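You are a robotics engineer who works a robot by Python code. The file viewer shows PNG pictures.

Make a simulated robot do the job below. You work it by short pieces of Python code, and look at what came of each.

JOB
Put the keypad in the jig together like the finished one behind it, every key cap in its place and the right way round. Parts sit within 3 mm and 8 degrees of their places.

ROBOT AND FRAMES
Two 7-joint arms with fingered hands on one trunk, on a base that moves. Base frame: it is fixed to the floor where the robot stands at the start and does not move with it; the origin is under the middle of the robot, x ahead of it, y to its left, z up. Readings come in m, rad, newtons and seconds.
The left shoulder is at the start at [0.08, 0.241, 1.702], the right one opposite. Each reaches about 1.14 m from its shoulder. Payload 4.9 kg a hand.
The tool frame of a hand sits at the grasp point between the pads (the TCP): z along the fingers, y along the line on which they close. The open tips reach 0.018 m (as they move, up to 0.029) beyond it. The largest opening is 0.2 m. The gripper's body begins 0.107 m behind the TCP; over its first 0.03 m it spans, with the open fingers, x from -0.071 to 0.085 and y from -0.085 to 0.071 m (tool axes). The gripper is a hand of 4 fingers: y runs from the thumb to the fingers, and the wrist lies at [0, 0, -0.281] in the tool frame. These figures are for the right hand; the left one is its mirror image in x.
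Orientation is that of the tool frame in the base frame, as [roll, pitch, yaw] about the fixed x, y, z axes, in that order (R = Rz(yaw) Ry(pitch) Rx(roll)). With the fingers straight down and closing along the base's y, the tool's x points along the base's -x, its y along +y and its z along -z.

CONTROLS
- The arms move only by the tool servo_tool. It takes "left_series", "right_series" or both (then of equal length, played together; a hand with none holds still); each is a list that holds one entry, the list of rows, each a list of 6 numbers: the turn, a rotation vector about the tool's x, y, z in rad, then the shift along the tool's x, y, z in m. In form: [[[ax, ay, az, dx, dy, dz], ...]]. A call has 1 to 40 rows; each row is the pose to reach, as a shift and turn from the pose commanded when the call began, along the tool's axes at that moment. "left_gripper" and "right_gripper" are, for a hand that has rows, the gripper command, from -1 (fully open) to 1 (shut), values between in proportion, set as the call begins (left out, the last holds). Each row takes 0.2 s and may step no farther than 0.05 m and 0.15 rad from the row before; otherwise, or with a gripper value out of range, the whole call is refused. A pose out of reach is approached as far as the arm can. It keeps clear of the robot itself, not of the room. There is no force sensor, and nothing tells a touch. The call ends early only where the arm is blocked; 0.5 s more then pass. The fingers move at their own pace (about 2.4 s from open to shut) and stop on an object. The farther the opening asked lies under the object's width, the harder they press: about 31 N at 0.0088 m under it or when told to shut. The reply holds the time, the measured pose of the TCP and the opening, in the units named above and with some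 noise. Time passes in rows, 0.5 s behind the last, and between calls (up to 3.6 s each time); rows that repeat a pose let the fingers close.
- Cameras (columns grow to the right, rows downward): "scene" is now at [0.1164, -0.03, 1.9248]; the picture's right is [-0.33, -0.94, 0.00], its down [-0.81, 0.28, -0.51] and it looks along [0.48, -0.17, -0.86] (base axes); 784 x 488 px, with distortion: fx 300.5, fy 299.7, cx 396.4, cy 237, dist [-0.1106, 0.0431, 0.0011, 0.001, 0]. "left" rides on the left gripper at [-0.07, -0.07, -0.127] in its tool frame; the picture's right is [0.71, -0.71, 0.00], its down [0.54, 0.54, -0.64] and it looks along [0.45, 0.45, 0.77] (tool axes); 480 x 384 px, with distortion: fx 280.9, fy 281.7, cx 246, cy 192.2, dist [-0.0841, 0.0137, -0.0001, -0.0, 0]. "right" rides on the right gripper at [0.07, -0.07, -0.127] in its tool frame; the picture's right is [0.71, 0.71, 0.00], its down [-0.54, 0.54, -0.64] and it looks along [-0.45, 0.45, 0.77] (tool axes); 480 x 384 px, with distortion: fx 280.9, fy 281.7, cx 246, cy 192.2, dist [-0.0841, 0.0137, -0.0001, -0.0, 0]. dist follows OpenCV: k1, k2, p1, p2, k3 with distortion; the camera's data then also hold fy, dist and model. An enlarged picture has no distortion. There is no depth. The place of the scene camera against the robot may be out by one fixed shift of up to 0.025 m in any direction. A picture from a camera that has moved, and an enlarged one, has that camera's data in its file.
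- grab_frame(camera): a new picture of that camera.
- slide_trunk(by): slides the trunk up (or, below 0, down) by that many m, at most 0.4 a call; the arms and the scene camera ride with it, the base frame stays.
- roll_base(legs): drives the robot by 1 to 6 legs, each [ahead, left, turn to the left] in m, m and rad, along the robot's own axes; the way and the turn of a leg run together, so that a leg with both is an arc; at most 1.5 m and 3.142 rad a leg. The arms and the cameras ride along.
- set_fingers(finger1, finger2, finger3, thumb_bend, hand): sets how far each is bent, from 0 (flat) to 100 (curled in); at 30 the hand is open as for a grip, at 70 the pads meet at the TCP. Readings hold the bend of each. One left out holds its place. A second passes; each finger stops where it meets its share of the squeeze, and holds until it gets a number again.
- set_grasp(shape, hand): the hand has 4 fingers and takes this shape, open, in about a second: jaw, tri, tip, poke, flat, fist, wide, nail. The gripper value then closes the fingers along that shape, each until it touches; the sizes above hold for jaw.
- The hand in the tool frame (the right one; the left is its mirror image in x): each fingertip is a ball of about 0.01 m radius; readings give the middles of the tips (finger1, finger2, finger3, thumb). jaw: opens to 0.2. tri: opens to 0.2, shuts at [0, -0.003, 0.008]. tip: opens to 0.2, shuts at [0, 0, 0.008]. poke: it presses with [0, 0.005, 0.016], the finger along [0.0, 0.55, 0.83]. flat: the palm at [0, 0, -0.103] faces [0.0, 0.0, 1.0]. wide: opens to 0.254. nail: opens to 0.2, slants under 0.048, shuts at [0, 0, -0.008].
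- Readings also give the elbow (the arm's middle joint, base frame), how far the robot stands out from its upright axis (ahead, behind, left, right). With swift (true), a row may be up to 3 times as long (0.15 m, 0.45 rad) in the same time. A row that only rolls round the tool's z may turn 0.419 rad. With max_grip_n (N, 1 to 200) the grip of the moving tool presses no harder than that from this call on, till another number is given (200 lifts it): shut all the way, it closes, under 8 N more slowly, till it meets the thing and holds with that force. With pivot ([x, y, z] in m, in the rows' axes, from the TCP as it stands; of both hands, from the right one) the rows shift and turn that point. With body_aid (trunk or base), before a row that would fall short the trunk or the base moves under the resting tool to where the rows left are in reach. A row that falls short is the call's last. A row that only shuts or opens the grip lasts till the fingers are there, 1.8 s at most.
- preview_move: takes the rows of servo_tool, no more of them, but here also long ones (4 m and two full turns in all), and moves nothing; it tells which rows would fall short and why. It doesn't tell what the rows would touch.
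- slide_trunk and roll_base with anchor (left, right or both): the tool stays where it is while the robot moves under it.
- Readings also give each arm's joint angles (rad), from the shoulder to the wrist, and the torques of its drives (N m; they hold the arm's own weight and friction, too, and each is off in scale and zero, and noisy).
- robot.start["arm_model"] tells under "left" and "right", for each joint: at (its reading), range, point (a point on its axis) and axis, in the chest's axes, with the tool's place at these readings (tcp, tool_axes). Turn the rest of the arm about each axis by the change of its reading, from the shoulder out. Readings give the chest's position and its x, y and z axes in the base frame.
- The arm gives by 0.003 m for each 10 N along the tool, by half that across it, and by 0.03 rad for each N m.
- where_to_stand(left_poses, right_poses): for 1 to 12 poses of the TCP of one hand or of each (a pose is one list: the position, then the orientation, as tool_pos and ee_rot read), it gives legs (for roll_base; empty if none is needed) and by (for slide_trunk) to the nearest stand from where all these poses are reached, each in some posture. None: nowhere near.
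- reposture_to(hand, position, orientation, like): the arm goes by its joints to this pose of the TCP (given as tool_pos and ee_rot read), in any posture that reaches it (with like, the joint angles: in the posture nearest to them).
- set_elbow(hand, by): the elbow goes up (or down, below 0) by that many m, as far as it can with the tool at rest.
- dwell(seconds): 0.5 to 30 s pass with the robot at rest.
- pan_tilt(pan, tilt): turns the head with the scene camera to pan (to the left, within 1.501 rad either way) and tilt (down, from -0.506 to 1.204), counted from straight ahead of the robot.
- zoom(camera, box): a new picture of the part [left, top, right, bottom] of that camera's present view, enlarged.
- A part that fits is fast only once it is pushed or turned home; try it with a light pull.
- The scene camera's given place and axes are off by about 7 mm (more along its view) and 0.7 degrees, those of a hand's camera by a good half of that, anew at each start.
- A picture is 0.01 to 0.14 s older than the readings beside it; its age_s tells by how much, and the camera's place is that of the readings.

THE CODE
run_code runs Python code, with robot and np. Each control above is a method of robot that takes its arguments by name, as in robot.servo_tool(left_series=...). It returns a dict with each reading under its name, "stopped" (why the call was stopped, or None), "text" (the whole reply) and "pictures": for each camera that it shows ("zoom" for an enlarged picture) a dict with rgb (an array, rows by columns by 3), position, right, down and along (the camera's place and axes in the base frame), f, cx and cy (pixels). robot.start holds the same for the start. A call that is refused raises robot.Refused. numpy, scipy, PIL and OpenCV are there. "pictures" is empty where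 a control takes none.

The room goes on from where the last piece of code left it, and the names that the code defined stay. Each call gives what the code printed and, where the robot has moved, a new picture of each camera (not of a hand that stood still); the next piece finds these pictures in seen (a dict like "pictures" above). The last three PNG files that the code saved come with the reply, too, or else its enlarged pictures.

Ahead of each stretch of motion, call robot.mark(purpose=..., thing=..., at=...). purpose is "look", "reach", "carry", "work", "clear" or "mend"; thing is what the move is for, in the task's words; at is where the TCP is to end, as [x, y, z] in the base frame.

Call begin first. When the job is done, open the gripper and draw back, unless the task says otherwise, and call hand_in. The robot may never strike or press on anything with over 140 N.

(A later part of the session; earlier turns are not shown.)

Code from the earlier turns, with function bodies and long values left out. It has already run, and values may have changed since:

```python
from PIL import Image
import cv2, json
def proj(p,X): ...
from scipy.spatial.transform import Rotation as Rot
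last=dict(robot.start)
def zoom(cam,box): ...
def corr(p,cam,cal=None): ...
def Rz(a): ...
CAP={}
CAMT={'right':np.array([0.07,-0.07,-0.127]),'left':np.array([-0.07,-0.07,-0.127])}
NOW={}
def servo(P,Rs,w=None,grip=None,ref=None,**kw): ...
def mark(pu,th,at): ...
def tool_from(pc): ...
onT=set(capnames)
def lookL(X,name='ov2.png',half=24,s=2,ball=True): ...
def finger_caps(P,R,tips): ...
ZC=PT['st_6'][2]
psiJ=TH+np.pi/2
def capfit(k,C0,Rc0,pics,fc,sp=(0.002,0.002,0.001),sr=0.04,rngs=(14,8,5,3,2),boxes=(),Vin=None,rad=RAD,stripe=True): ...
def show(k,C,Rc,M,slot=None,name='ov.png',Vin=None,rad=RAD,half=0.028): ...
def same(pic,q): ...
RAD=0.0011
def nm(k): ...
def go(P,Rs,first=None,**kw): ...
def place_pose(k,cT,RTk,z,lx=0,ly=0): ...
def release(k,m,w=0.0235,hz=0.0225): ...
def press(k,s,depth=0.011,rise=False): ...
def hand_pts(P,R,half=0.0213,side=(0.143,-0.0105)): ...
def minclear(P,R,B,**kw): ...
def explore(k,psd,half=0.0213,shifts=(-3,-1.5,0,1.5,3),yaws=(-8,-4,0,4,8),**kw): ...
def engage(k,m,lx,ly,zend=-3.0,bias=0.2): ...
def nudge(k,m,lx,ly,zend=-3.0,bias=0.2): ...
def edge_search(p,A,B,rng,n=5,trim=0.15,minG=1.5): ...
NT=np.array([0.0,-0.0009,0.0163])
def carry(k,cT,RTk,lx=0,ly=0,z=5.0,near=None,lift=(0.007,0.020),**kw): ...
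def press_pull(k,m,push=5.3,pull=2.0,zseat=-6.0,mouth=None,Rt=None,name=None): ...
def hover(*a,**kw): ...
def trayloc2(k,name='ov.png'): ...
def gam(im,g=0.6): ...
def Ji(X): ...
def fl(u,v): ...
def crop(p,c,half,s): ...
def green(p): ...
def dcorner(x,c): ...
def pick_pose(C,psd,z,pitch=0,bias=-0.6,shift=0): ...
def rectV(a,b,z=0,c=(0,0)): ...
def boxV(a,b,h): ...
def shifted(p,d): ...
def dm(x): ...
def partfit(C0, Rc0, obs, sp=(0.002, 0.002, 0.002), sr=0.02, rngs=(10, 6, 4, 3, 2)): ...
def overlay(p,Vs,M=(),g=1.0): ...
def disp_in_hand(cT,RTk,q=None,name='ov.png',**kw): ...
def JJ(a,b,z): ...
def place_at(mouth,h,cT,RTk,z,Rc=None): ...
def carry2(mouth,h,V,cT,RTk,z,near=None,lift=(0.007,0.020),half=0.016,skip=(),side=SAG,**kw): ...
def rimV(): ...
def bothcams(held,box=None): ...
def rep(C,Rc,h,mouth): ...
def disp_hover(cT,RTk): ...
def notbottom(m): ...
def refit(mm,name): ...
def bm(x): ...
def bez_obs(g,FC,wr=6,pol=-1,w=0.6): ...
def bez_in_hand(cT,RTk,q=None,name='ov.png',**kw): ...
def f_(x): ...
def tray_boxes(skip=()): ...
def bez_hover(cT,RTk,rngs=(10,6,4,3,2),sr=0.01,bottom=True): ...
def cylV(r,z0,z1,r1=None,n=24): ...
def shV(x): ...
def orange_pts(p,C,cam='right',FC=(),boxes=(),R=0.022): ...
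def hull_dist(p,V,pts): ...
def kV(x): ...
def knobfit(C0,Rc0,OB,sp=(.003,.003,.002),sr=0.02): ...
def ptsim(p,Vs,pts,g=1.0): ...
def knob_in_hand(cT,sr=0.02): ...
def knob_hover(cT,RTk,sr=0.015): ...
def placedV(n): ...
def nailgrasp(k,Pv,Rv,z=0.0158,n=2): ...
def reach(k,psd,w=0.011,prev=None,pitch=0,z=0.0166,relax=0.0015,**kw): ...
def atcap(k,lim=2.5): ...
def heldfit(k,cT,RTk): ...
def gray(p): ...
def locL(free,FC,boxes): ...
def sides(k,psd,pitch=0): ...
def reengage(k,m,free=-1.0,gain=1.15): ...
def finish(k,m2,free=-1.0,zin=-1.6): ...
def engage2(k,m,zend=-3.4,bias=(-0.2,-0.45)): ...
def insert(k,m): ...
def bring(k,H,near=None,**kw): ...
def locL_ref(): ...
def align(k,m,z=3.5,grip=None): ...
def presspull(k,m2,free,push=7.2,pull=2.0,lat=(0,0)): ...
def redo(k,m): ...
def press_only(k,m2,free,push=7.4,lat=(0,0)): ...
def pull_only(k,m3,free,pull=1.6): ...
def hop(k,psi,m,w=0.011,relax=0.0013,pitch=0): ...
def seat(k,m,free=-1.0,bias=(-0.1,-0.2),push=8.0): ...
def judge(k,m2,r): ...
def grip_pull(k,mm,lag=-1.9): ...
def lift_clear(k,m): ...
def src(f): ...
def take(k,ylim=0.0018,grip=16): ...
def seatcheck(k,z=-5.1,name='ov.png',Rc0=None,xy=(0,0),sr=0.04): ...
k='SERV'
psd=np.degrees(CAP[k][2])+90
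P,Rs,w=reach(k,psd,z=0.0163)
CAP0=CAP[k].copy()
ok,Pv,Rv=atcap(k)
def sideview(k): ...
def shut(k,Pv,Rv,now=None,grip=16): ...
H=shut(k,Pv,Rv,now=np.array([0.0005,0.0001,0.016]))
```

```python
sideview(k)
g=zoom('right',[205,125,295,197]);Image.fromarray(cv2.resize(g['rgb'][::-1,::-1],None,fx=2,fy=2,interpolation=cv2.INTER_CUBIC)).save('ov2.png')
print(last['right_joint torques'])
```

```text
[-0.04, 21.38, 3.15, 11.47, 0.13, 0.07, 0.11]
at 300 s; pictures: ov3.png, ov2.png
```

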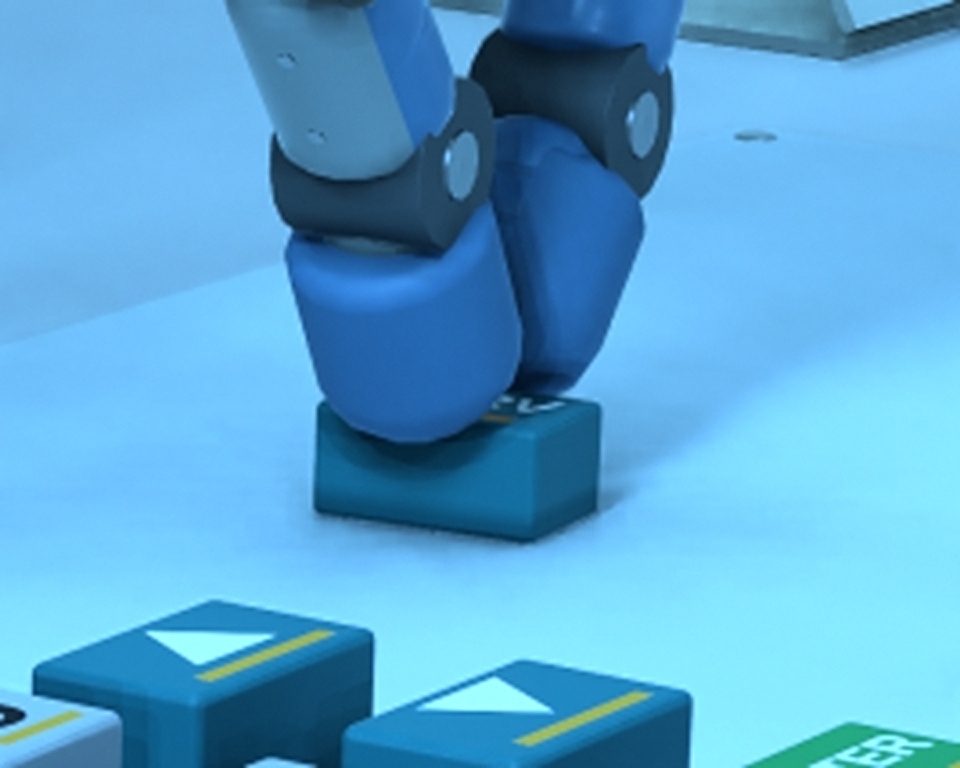

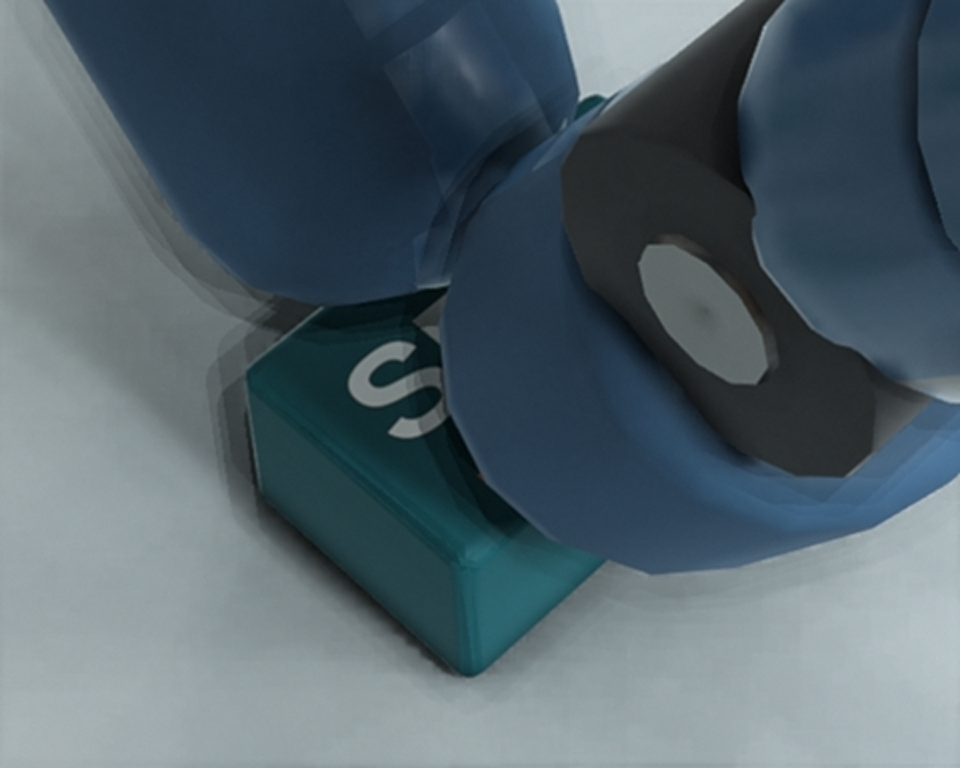

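```python
print(CAP[k],CAP0)
ok,Pv,Rv=atcap(k);print(CAP[k])
g=zoom('right',[205,125,295,197]);p=corr(g,'right');P_,R_=tool_from(p);FC=finger_caps(P_,R_,last['right_fingertips'])
for z0 in (0.0165,0.0178,0.019):
    cT=Rv.T@(np.r_[CAP[k][:2],ZC]-Pv);cam=CAMT['right'];cT=cam+(cT-cam)*(z0-cam[2])/(cT[2]-cam[2])
    C,Rc,M,info=capfit(k,P_+R_@cT,R_@Rv.T@Rz(CAP[k][2]),[('right',p)],FC,rngs=(6,4,3,2),sp=(.002,.002,.002),sr=0.005,rad=RAD)
    print(info['n'],info['med'],(R_.T@(C-P_)*1000).round(2))
show(k,C,Rc,M,rad=RAD,name='ov3.png')
```

```text
[ 0.763  -0.135  -2.8672] [ 0.7626 -0.1341 -2.8672]
seen ['OIL'] off [] rms 0.04 vision-cmd [-1.72 -0.28  1.57]
[16, 0] 0.31 cap vs map [-0.19  0.51 -0.  ] [ 0.2 -0.1 -0.2] in tool [ 0.38  0.04 17.97]
[ 0.7628 -0.1345 -2.8672]
[16, 0] 0.34 [ 1.23 -1.16 15.55]
[17, 0] 0.46 [ 0.17  0.35 18.64]
[16, 0] 0.31 [-0.27  1.05 19.87]
at 300 s; pictures: ov2.png, ov.png, ov3.png
```

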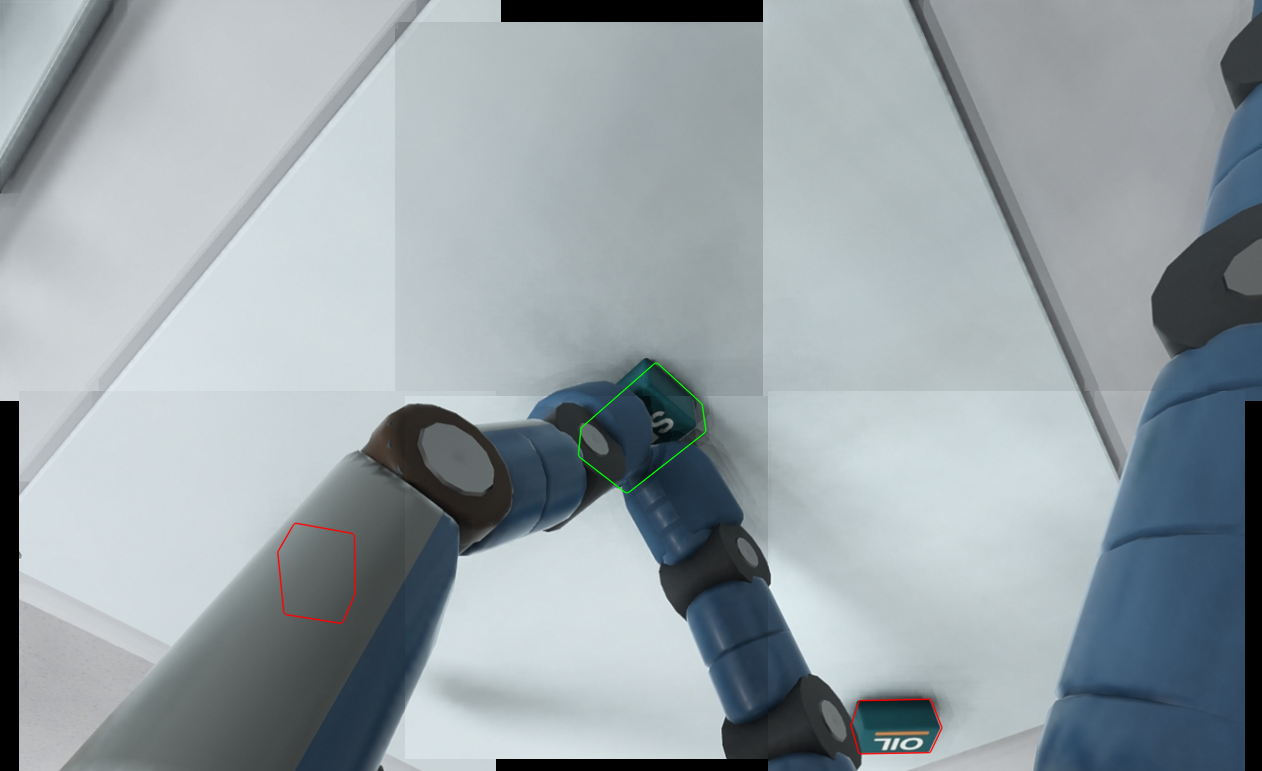

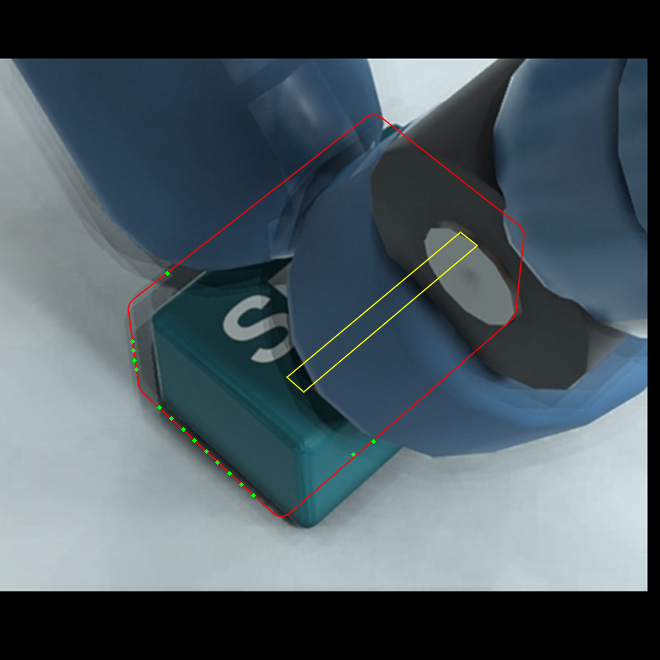

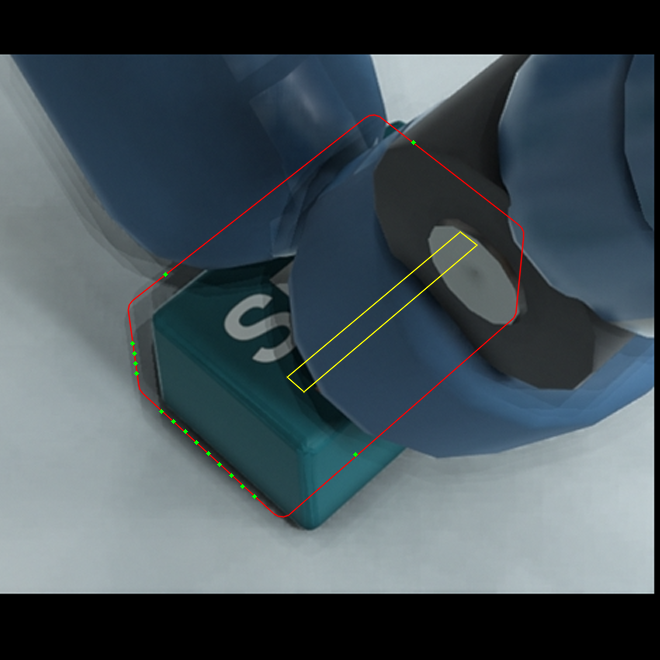

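```python
qL=locL_ref();q=same(g,corr(g,'right')) if False else None
qR,Pv,Rv=trayloc2(k,name='ov2.png')
qRb=same(zoom('right',[205,125,295,197]),qR);FC=finger_caps(Pv,Rv,last['right_fingertips'])
C0=Pv+Rv@np.array([-0.0001,-0.0024,0.0178]);qLb=same(lookL(C0-[0,0,0.007],name=None,half=16),qL)
C,Rc,M,info=capfit(k,C0,Rz(CAP[k][2]),[('right',qRb)],FC,rngs=(7,5,3,2),sp=(.002,.002,.0005),sr=0.06,rad=RAD)
print(info,(Rv.T@(C-Pv)*1000).round(2),np.degrees(Rot.from_matrix(Rz(CAP[k][2]).T@Rc).as_rotvec()).round(1),C[2]-ZC)
show(k,C,Rc,M,rad=RAD,name='ov.png')
C2,Rc2,M,info=capfit(k,C,Rc,[('right',qRb),('left',qLb)],FC,rngs=(8,5,3,2),sp=(.002,.002,.002),sr=0.06,rad=RAD)
print(info,(Rv.T@(C2-Pv)*1000).round(2),np.degrees(Rot.from_matrix(Rz(CAP[k][2]).T@Rc2).as_rotvec()).round(1),C2[2]-ZC)
show(k,C2,Rc2,M,rad=RAD,name='ov3.png')
```

```text
left ref 89 d [ 0.63  1.15 -0.74 -1.89  0.2  -0.39] med 0.09
seen ['OIL'] off [] rms 0.04 vision-cmd [-1.68 -0.29  1.57]
{'n': [18, 0], 'med': 0.26, 'sd': array([1.21, 0.96, 0.99, 0.25, 0.36, 0.51])} [-0.11 -2.63 17.62] [ 1.8 -0.1  0.1] 0.00014105025061095233
{'n': [20, 0, 34], 'med': 0.59, 'sd': array([0.54, 0.48, 0.59, 0.06, 0.11, 0.08])} [-0.31 -2.46 17.98] [ 1.1  0.6 -0. ] -0.0002117047743754874
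at 300 s; pictures: ov2.png, ov.png, ov3.png
```

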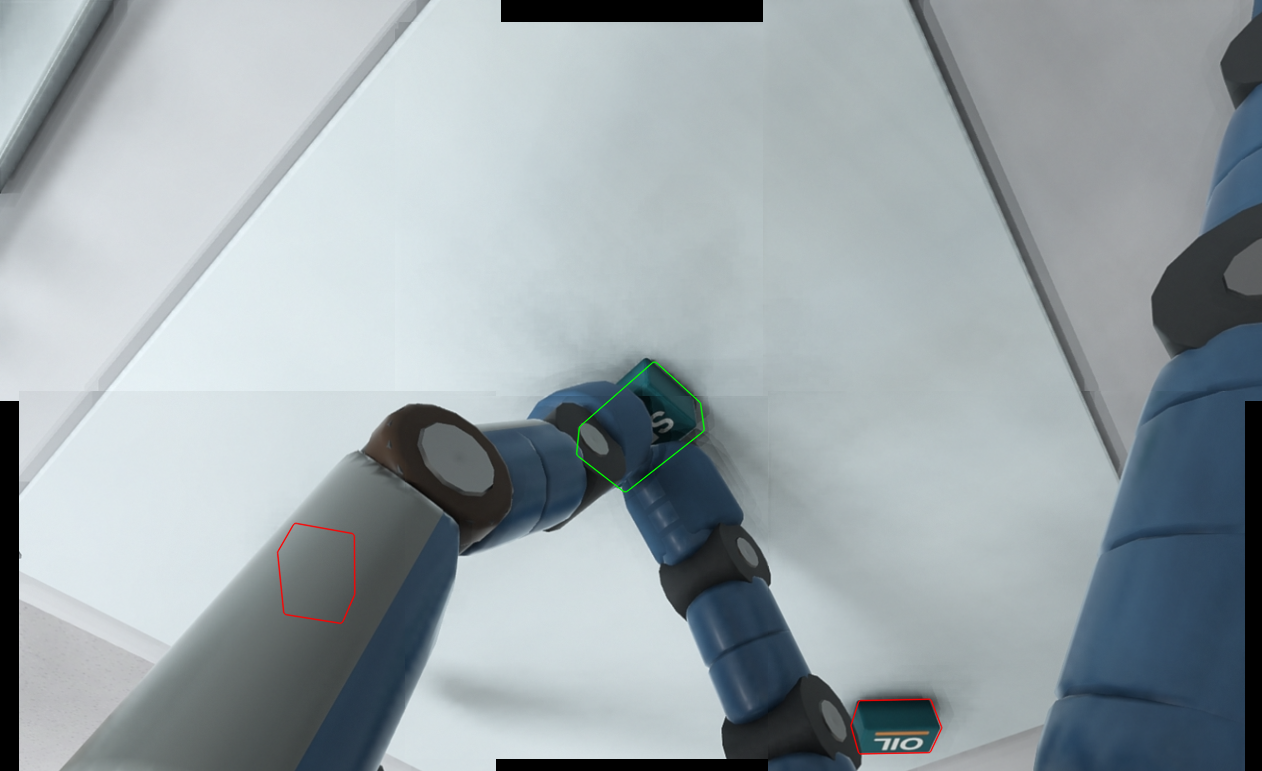

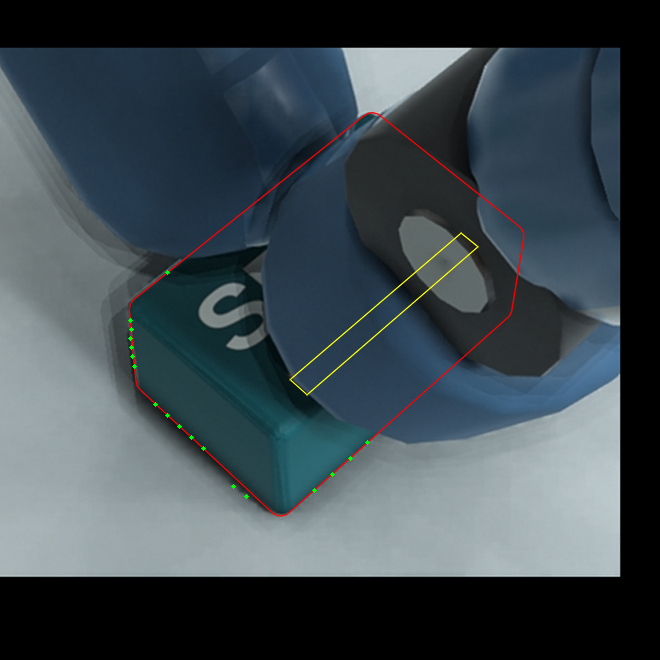

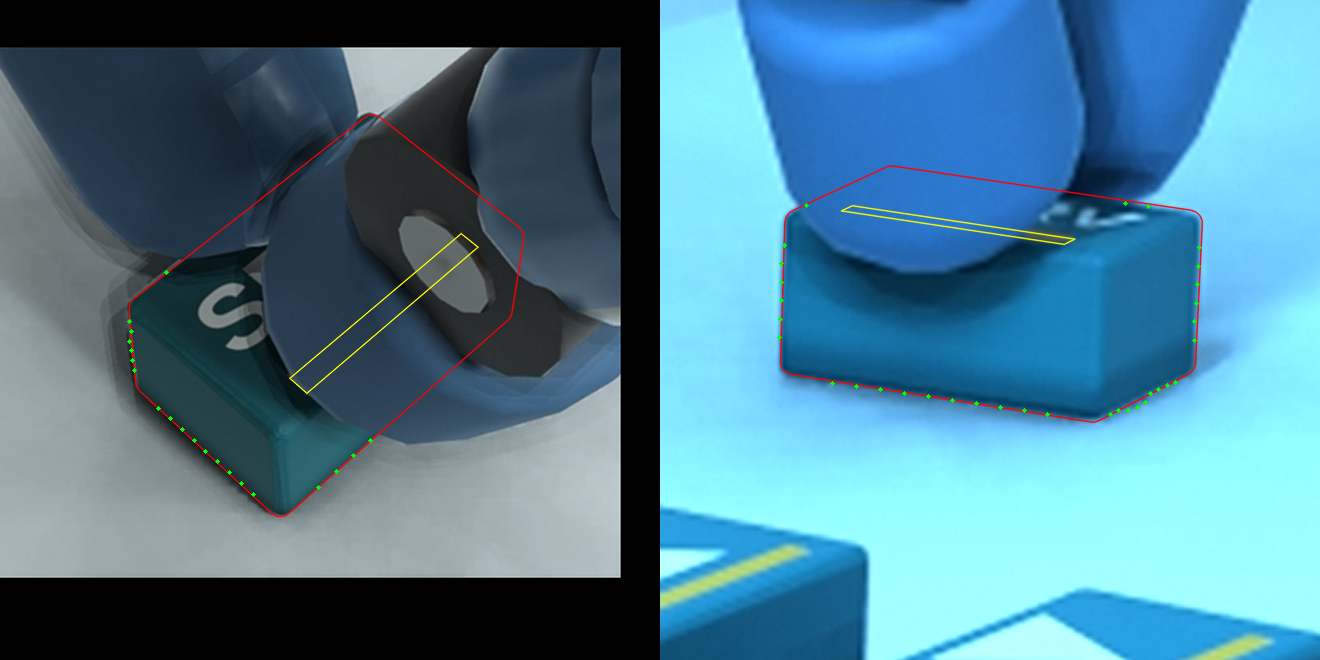

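```python
c0,R0=NOW['cmd'];t=c0+[0,0,0.009];mark('carry',nm(k),t)
r=servo([c0+[0,0,0.003],t],[R0]*2,ref=NOW['cmd']);print(r['right_fingertips'])
sideview(k)
g=zoom('right',[205,125,295,197]);p=corr(g,'right');P_,R_=tool_from(p);FC=finger_caps(P_,R_,last['right_fingertips'])
C3,Rc3,M,info=capfit(k,P_+R_@np.array([-0.0003,-0.0024,0.0176]),R_@Rv.T@Rz(CAP[k][2]),[('right',p)],FC,rngs=(10,7,5,3,2),sp=(.002,.002,.0005),sr=0.06,rad=RAD)
print(info,(R_.T@(C3-P_)*1000).round(2));show(k,C3,Rc3,M,rad=RAD,name='ov.png')
```

```text
t=300.4 stop=None P=[ 0.7636 -0.1359  0.8973] err_mm=[-0.5  -1.69 -0.19] err_deg=[ 0.04 -0.16  0.08] w=0.0 tips=[0.3 8.  8.4],[ -0.3 -10.5   9.4] q7=1.576
[[0.124, 0.0007, 0.0036], [0.0003, 0.008, 0.0084], [-0.1171, -0.0001, 0.0059], [-0.0003, -0.0105, 0.0094]]
{'n': [20, 0], 'med': 0.22, 'sd': array([1.06, 0.99, 0.54, 0.21, 0.28, 0.45])} [-0.29 -2.32 17.67]
at 300 s; pictures: scene, right, ov3.png, ov.png
```

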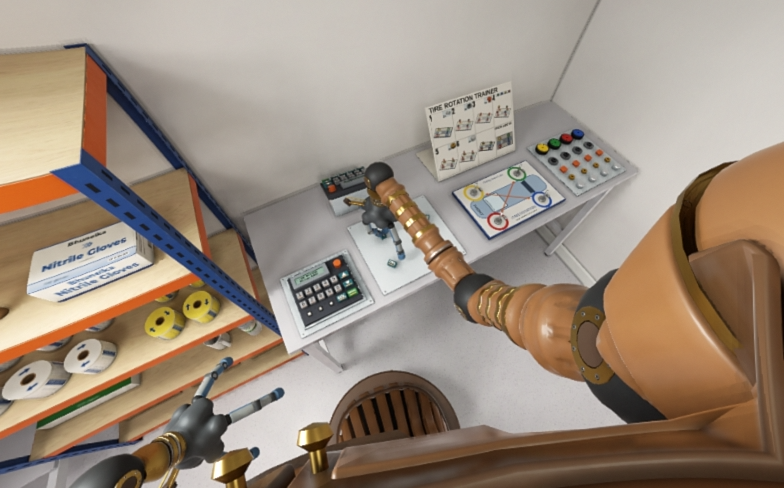

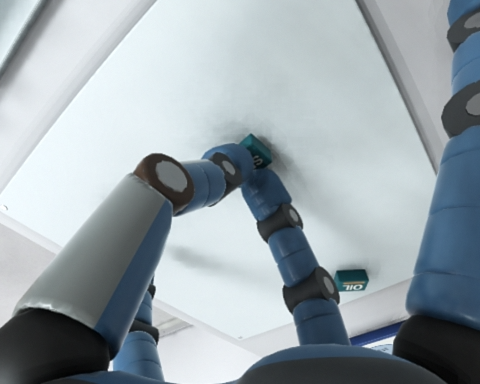

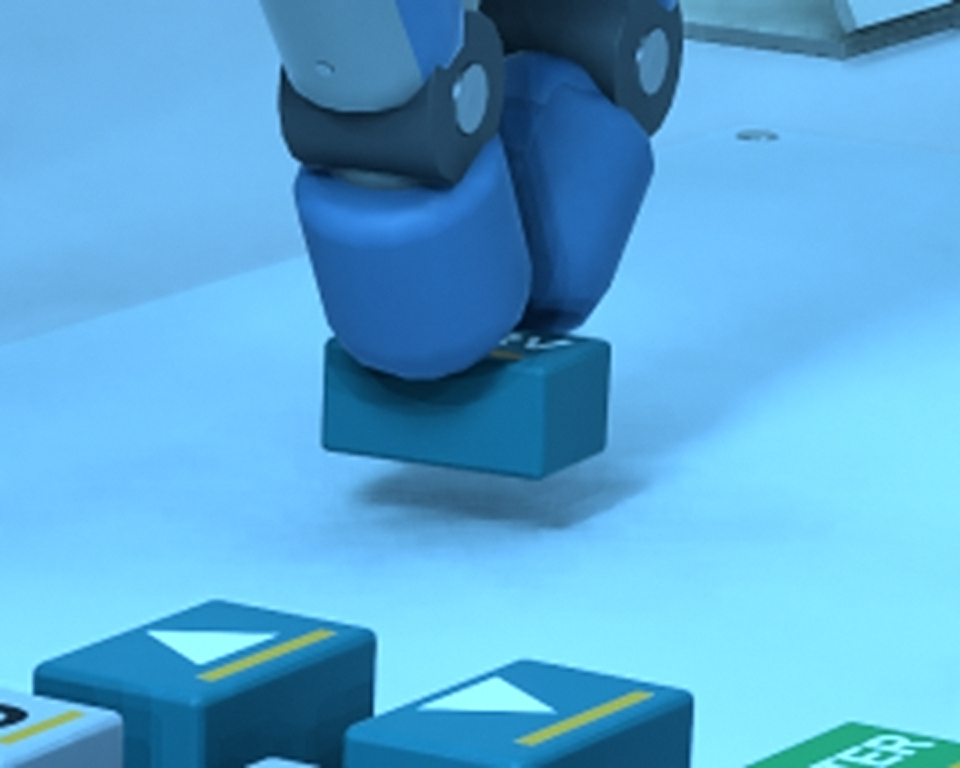

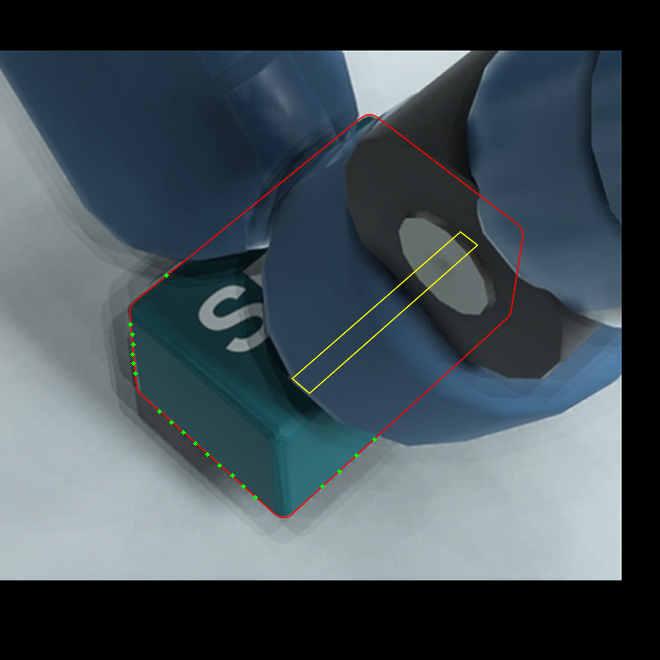

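```python
def bring2(k,cT,RTk,near=None,**kw):
    onT.discard(k)
    P,Rs=carry(k,cT,RTk,near=near,ws=0.149,**kw);mark('carry',nm(k),P[-1]);r=go(P,Rs)
    if r['stopped']: print('STOPPED',r['stopped']);return None
    return hover(k,cT,RTk)
m=bring2(k,np.array([-0.0003,-0.0023,0.0175]),H[1],near=psiJ,lx=-0.8,ly=1.0,lift=(0.011,))
```

```text
15 rows; near: {}
every row is in reach
cap clearance (np.float64(0.02604458758204109), 'pDEL')
t=303.7 stop=None P=[0.5642 0.0944 0.9242] err_mm=[-0.61 -0.56 -0.51] err_deg=[-0.05  0.32 -0.19] w=0.0 tips=[0.3 8.  8.4],[-0.4 -9.3  9.5] q7=0.593
locate right ['OIL', 'TIRE', 'sDN', 's7', 's0', 'sUP', 's3', 's8', 's6', 's2'] d [-1.9  2.6  1.3 -2.1 -0.1  0.5] med 0.21
left ref 63 d [ 0.3   0.96 -0.39 -1.85  0.18 -0.53] med 0.1
right only [20, 0] 0.13 SERV: bottom - stem top (right,up,z) mm [ 1.73 -1.68  4.23]  rot deg [-1.2   0.28  0.09]
both [20, 0, 26] 0.2 SERV: bottom - stem top (right,up,z) mm [ 1.63 -1.78  4.31]  rot deg [-1.13  0.92 -0.06]
in tool [ 0.04 -2.4  17.35] [-0.2  -0.13  0.09] vision-cmd [-1.2  -2.21 -0.75]
at 304 s; pictures: scene, right, ov.png
```

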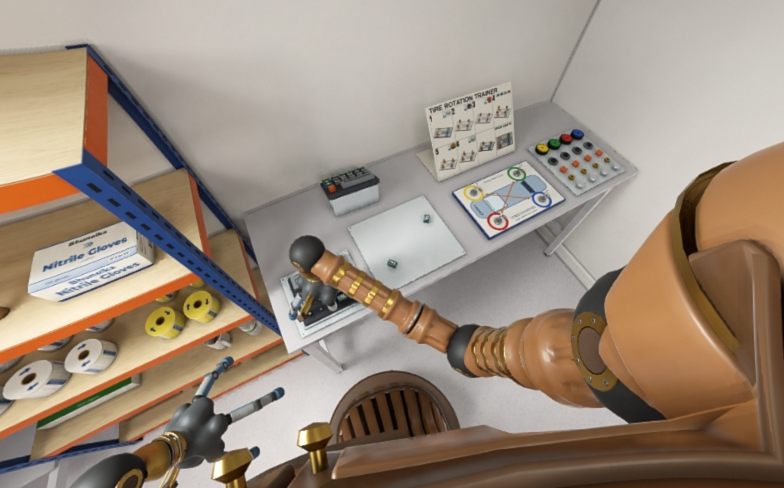

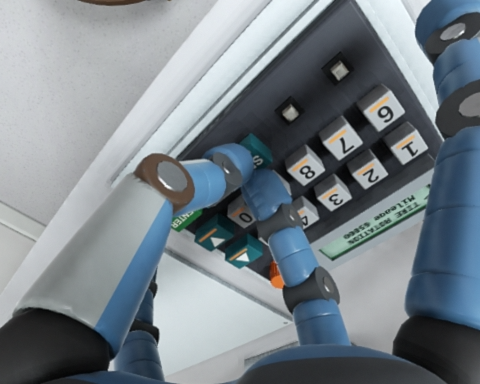

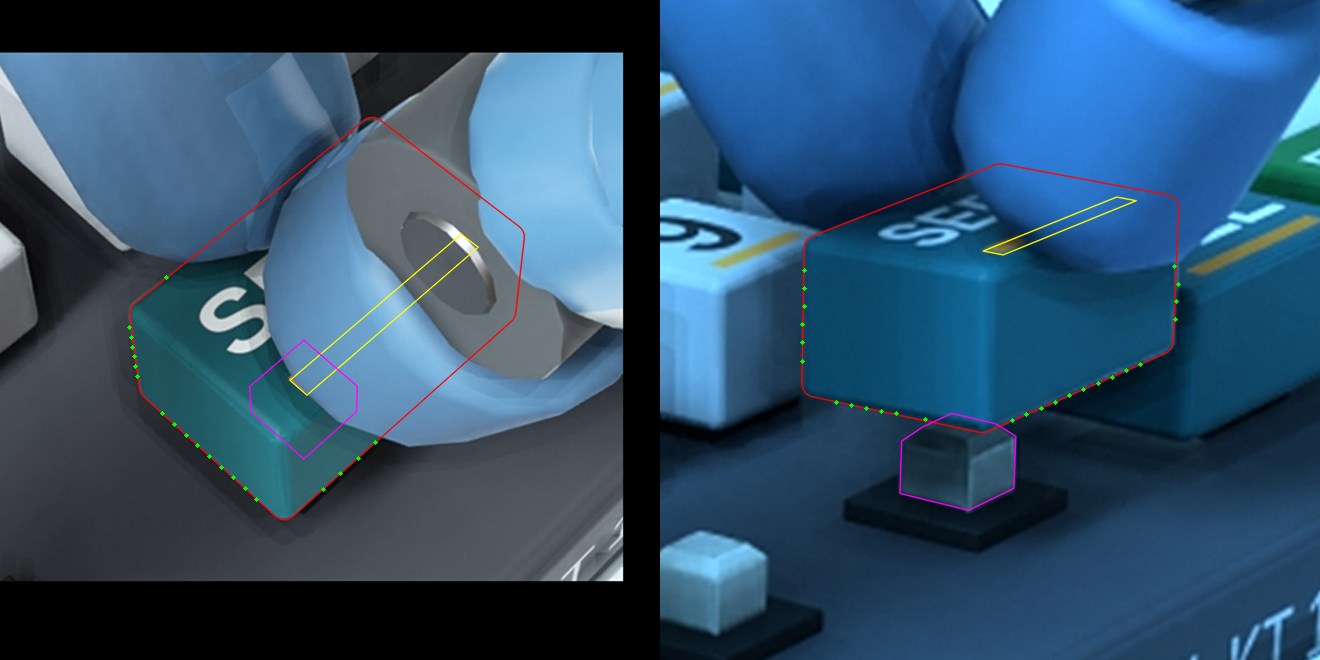

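```python
m3=seat(k,m,free=-0.5,bias=(0.1,-0.4));print(last['right_joint torques'])
```

```text
t=304.9 stop=None P=[0.5646 0.0956 0.917 ] err_mm=[-0.57 -1.52 -0.05] err_deg=[ 0.09  0.04 -0.27] w=0.0 tips=[0.3 8.  8.4],[-0.4 -9.3  9.5] q7=0.597
locate right ['OIL', 'TIRE', 'sDN', 's7', 's0', 'sUP', 's3', 's8', 's6', 's2'] d [-1.1  1.6  1.4 -0.5  0.3 -0.5] med 0.2
left ref 57 d [ 0.62  0.79 -0.03 -1.86  0.27 -0.71] med 0.14
right only [20, 0] 0.13 SERV: bottom - stem top (right,up,z) mm [-0.26  0.3  -1.97]  rot deg [-0.25 -0.21 -0.1 ]
both [20, 0, 27] 0.31 SERV: bottom - stem top (right,up,z) mm [-0.34  0.25 -2.4 ]  rot deg [-0.71  1.92 -0.53]
in tool [-0.34 -2.27 17.64] [-0.94  1.83 -0.43] vision-cmd [-0.65 -1.78  0.63]
t=305.7 stop=None P=[0.5648 0.0955 0.9142] err_mm=[-0.23 -1.37  7.66] err_deg=[ 0.15 -0.25 -0.28] w=0.0 tips=[0.3 8.  8.4],[ -0.5 -10.1   9.2] q7=0.592
elbow torque 4.53
locate right ['OIL', 'TIRE', 'sDN', 's7', 's0', 'sUP', 's3', 's8', 's6', 's2'] d [ 0.4  0.9 -0.6 -0.8 -0.4  0.5] med 0.18
left ref 44 d [ 0.33  1.07  0.88 -2.56  0.26 -1.52] med 0.29
right only [20, 0] 0.27 SERV: bottom - stem top (right,up,z) mm [ 0.14  0.16 -6.31]  rot deg [-0.77  0.12 -0.39]
both [20, 0, 28] 0.27 SERV: bottom - stem top (right,up,z) mm [-0.13 -0.11 -6.  ]  rot deg [-0.63  1.61 -0.54]
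in tool [-0.2  -2.53 17.08] [-0.07 -0.32 -0.06] vision-cmd [-0.65 -1.86  6.95]
[-0.6, 4.93, 0.94, 4.53, 0.55, 0.18, 0.07]
at 306 s; pictures: scene, right, ov2.png, ov3.png
```

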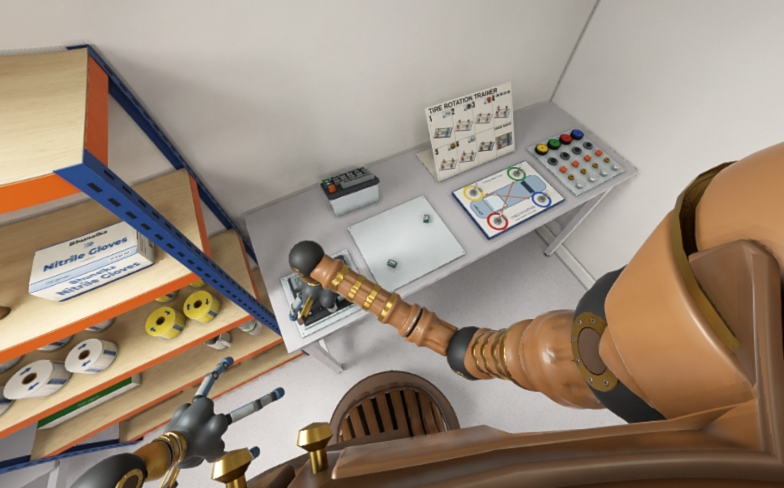

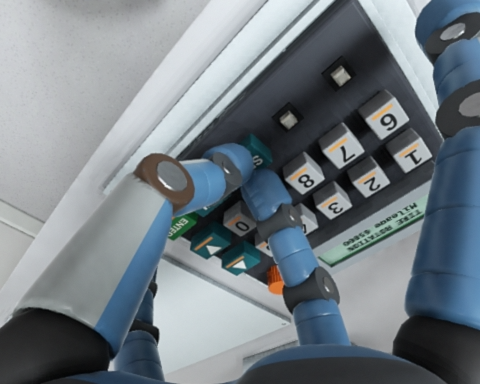

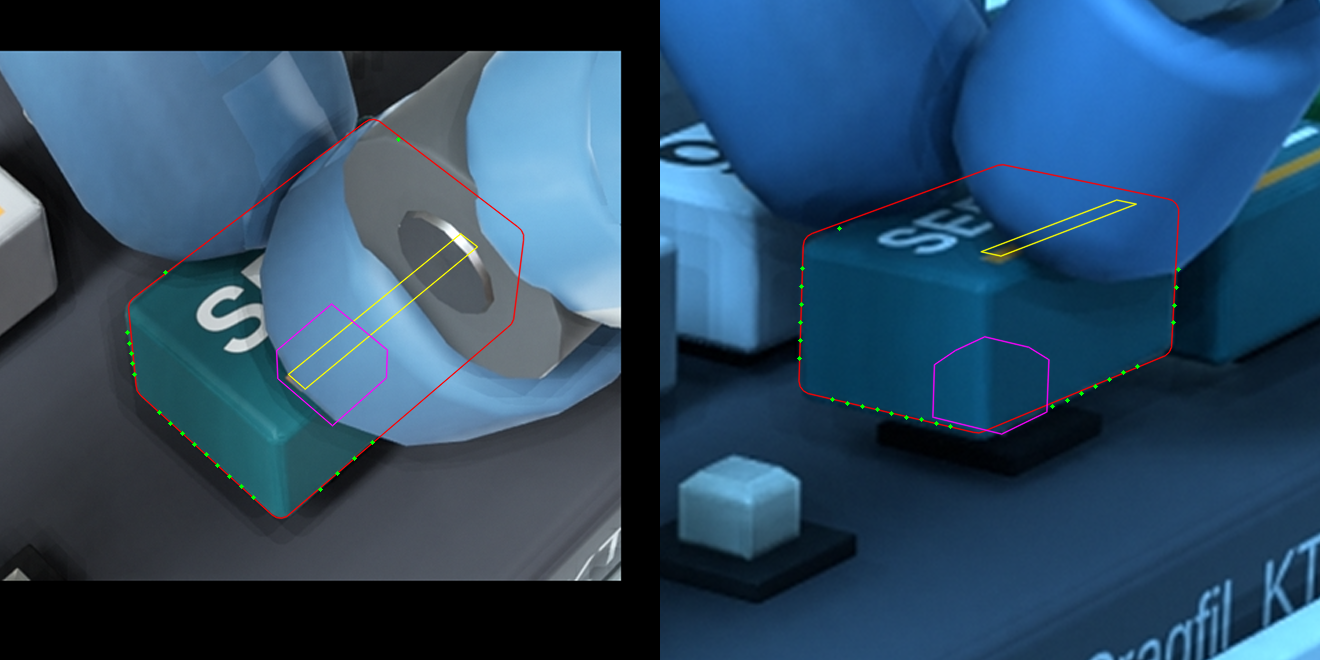

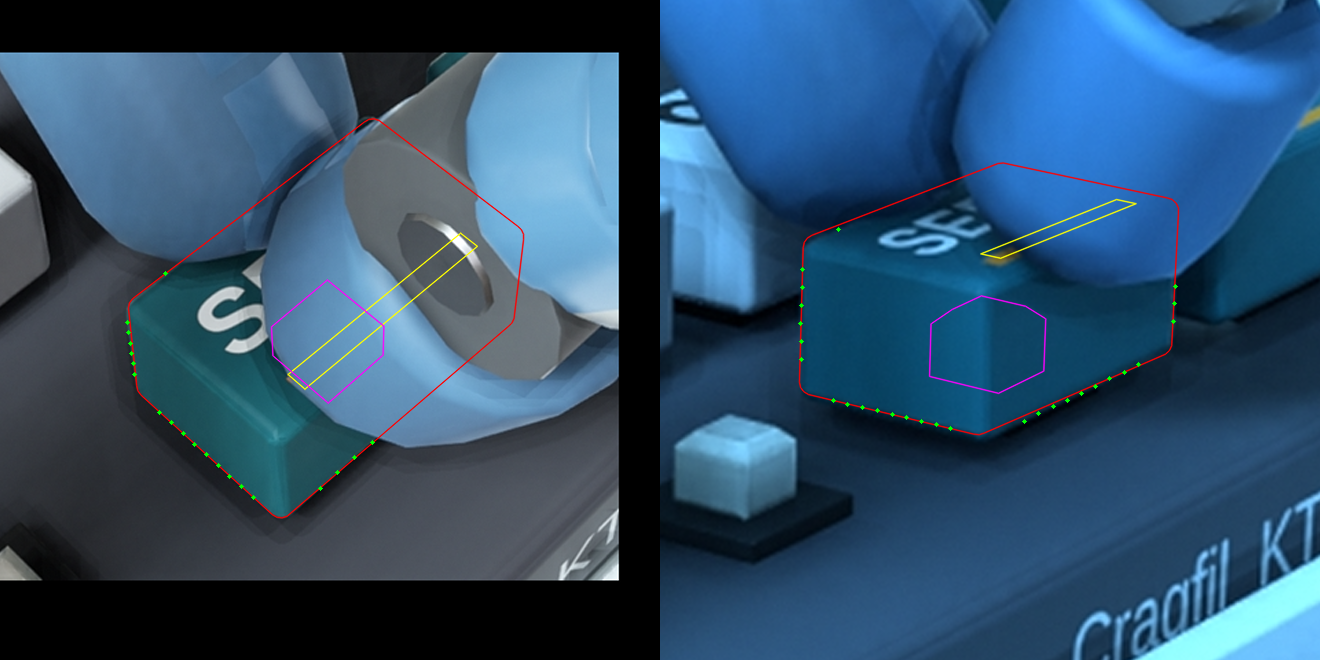

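```python
m=pull_only(k,m3,-0.5,pull=1.3)
```

```text
t=306.5 stop=None P=[0.5656 0.0966 0.914 ] err_mm=[ 0.57 -0.28 -1.32] err_deg=[ 0.04  0.06 -0.19] w=0.0 tips=[0.3 8.  8.4],[ -0.5 -10.1   9.2] q7=0.592
locate right ['OIL', 'TIRE', 'sDN', 's7', 's0', 'sUP', 's3', 's8', 's6', 's2'] d [-0.5  2.2  1.9 -2.3 -0.2  0.1] med 0.21
left ref 62 d [ 1.18  0.91 -0.85 -1.67  0.47 -0.45] med 0.11
right only [20, 0] 0.11 SERV: bottom - stem top (right,up,z) mm [-0.07 -0.14 -5.66]  rot deg [-0.85  0.35 -0.38]
both [20, 0, 28] 0.26 SERV: bottom - stem top (right,up,z) mm [-0.16 -0.17 -5.71]  rot deg [-0.58  1.27 -0.44]
in tool [-0.08 -2.55 17.08] [ 0.24 -0.35  0.08] vision-cmd [-0.64 -1.87 -1.52]
elbow torque 14.99 lag -1.52
SERV HOME, holds
at 307 s; pictures: scene, ov3.png
```

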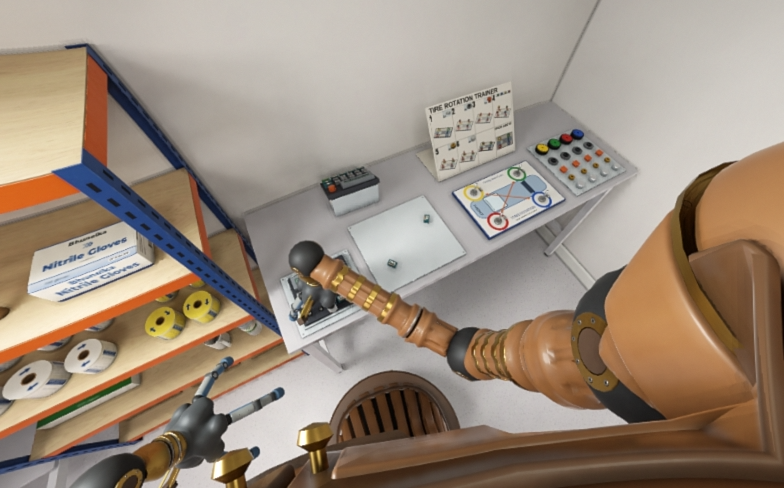

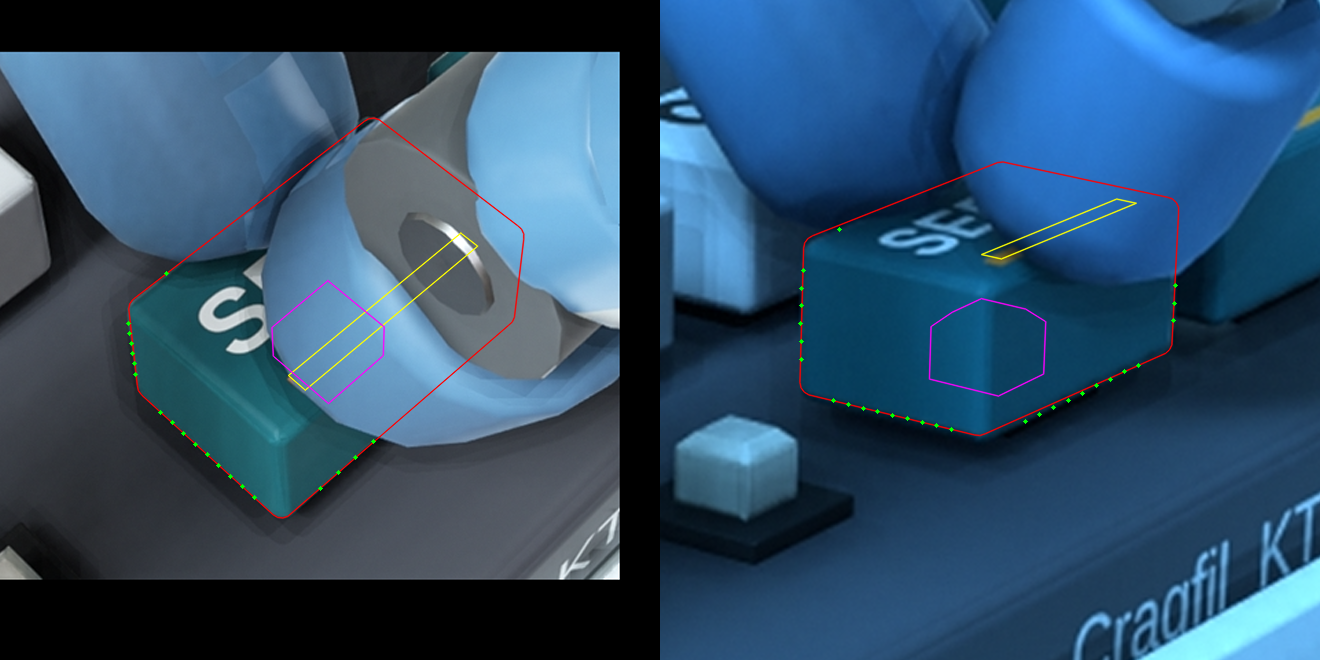

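```python
k='TIRE';psd=np.degrees(CAP[k][2])+90;print(psd,sides(k,psd))
P,Rs,w=reach(k,psd,z=0.0161,w=0.012)
sh=0.0006*Rs[-1][:,1];n=len(P);P=[p+sh*np.clip((i-4)/(n-8),0,1) for i,p in enumerate(P)]
if not sides(k,psd):
    mark('reach',nm(k),P[-1]);r=go(P,Rs,w=w);CAP0=CAP[k].copy();ok,Pv,Rv=atcap(k);sideview(k)
```

```text
-44.10219648166026 []
14 rows; near: {}
every row is in reach
t=309.7 stop=None P=[ 0.6464 -0.1342  0.8898] err_mm=[-0.46 -1.45  1.43] err_deg=[ 0.05 -0.09 -0.05] w=0.0131 tips=[-0.2 16.2  8.2],[ -0.2 -16.    8. ] q7=0.939
code19:74: RuntimeWarning: invalid value encountered in sqrt
  out.append((c,np.arctan2(V[1,1],V[0,1]),np.sqrt(12*w_[1]),np.sqrt(12*w_[0])))
seen [] off [] rms None vision-cmd [-0.46 -1.45  1.43]
[34, 2] 0.22 cap vs map [ 0.21 -0.3   0.  ] [-0.2 -0.2  0.1] in tool [-0.29 -1.55 17.73]
at 310 s; pictures: scene, right, ov2.png, ov.png, ov3.png
```

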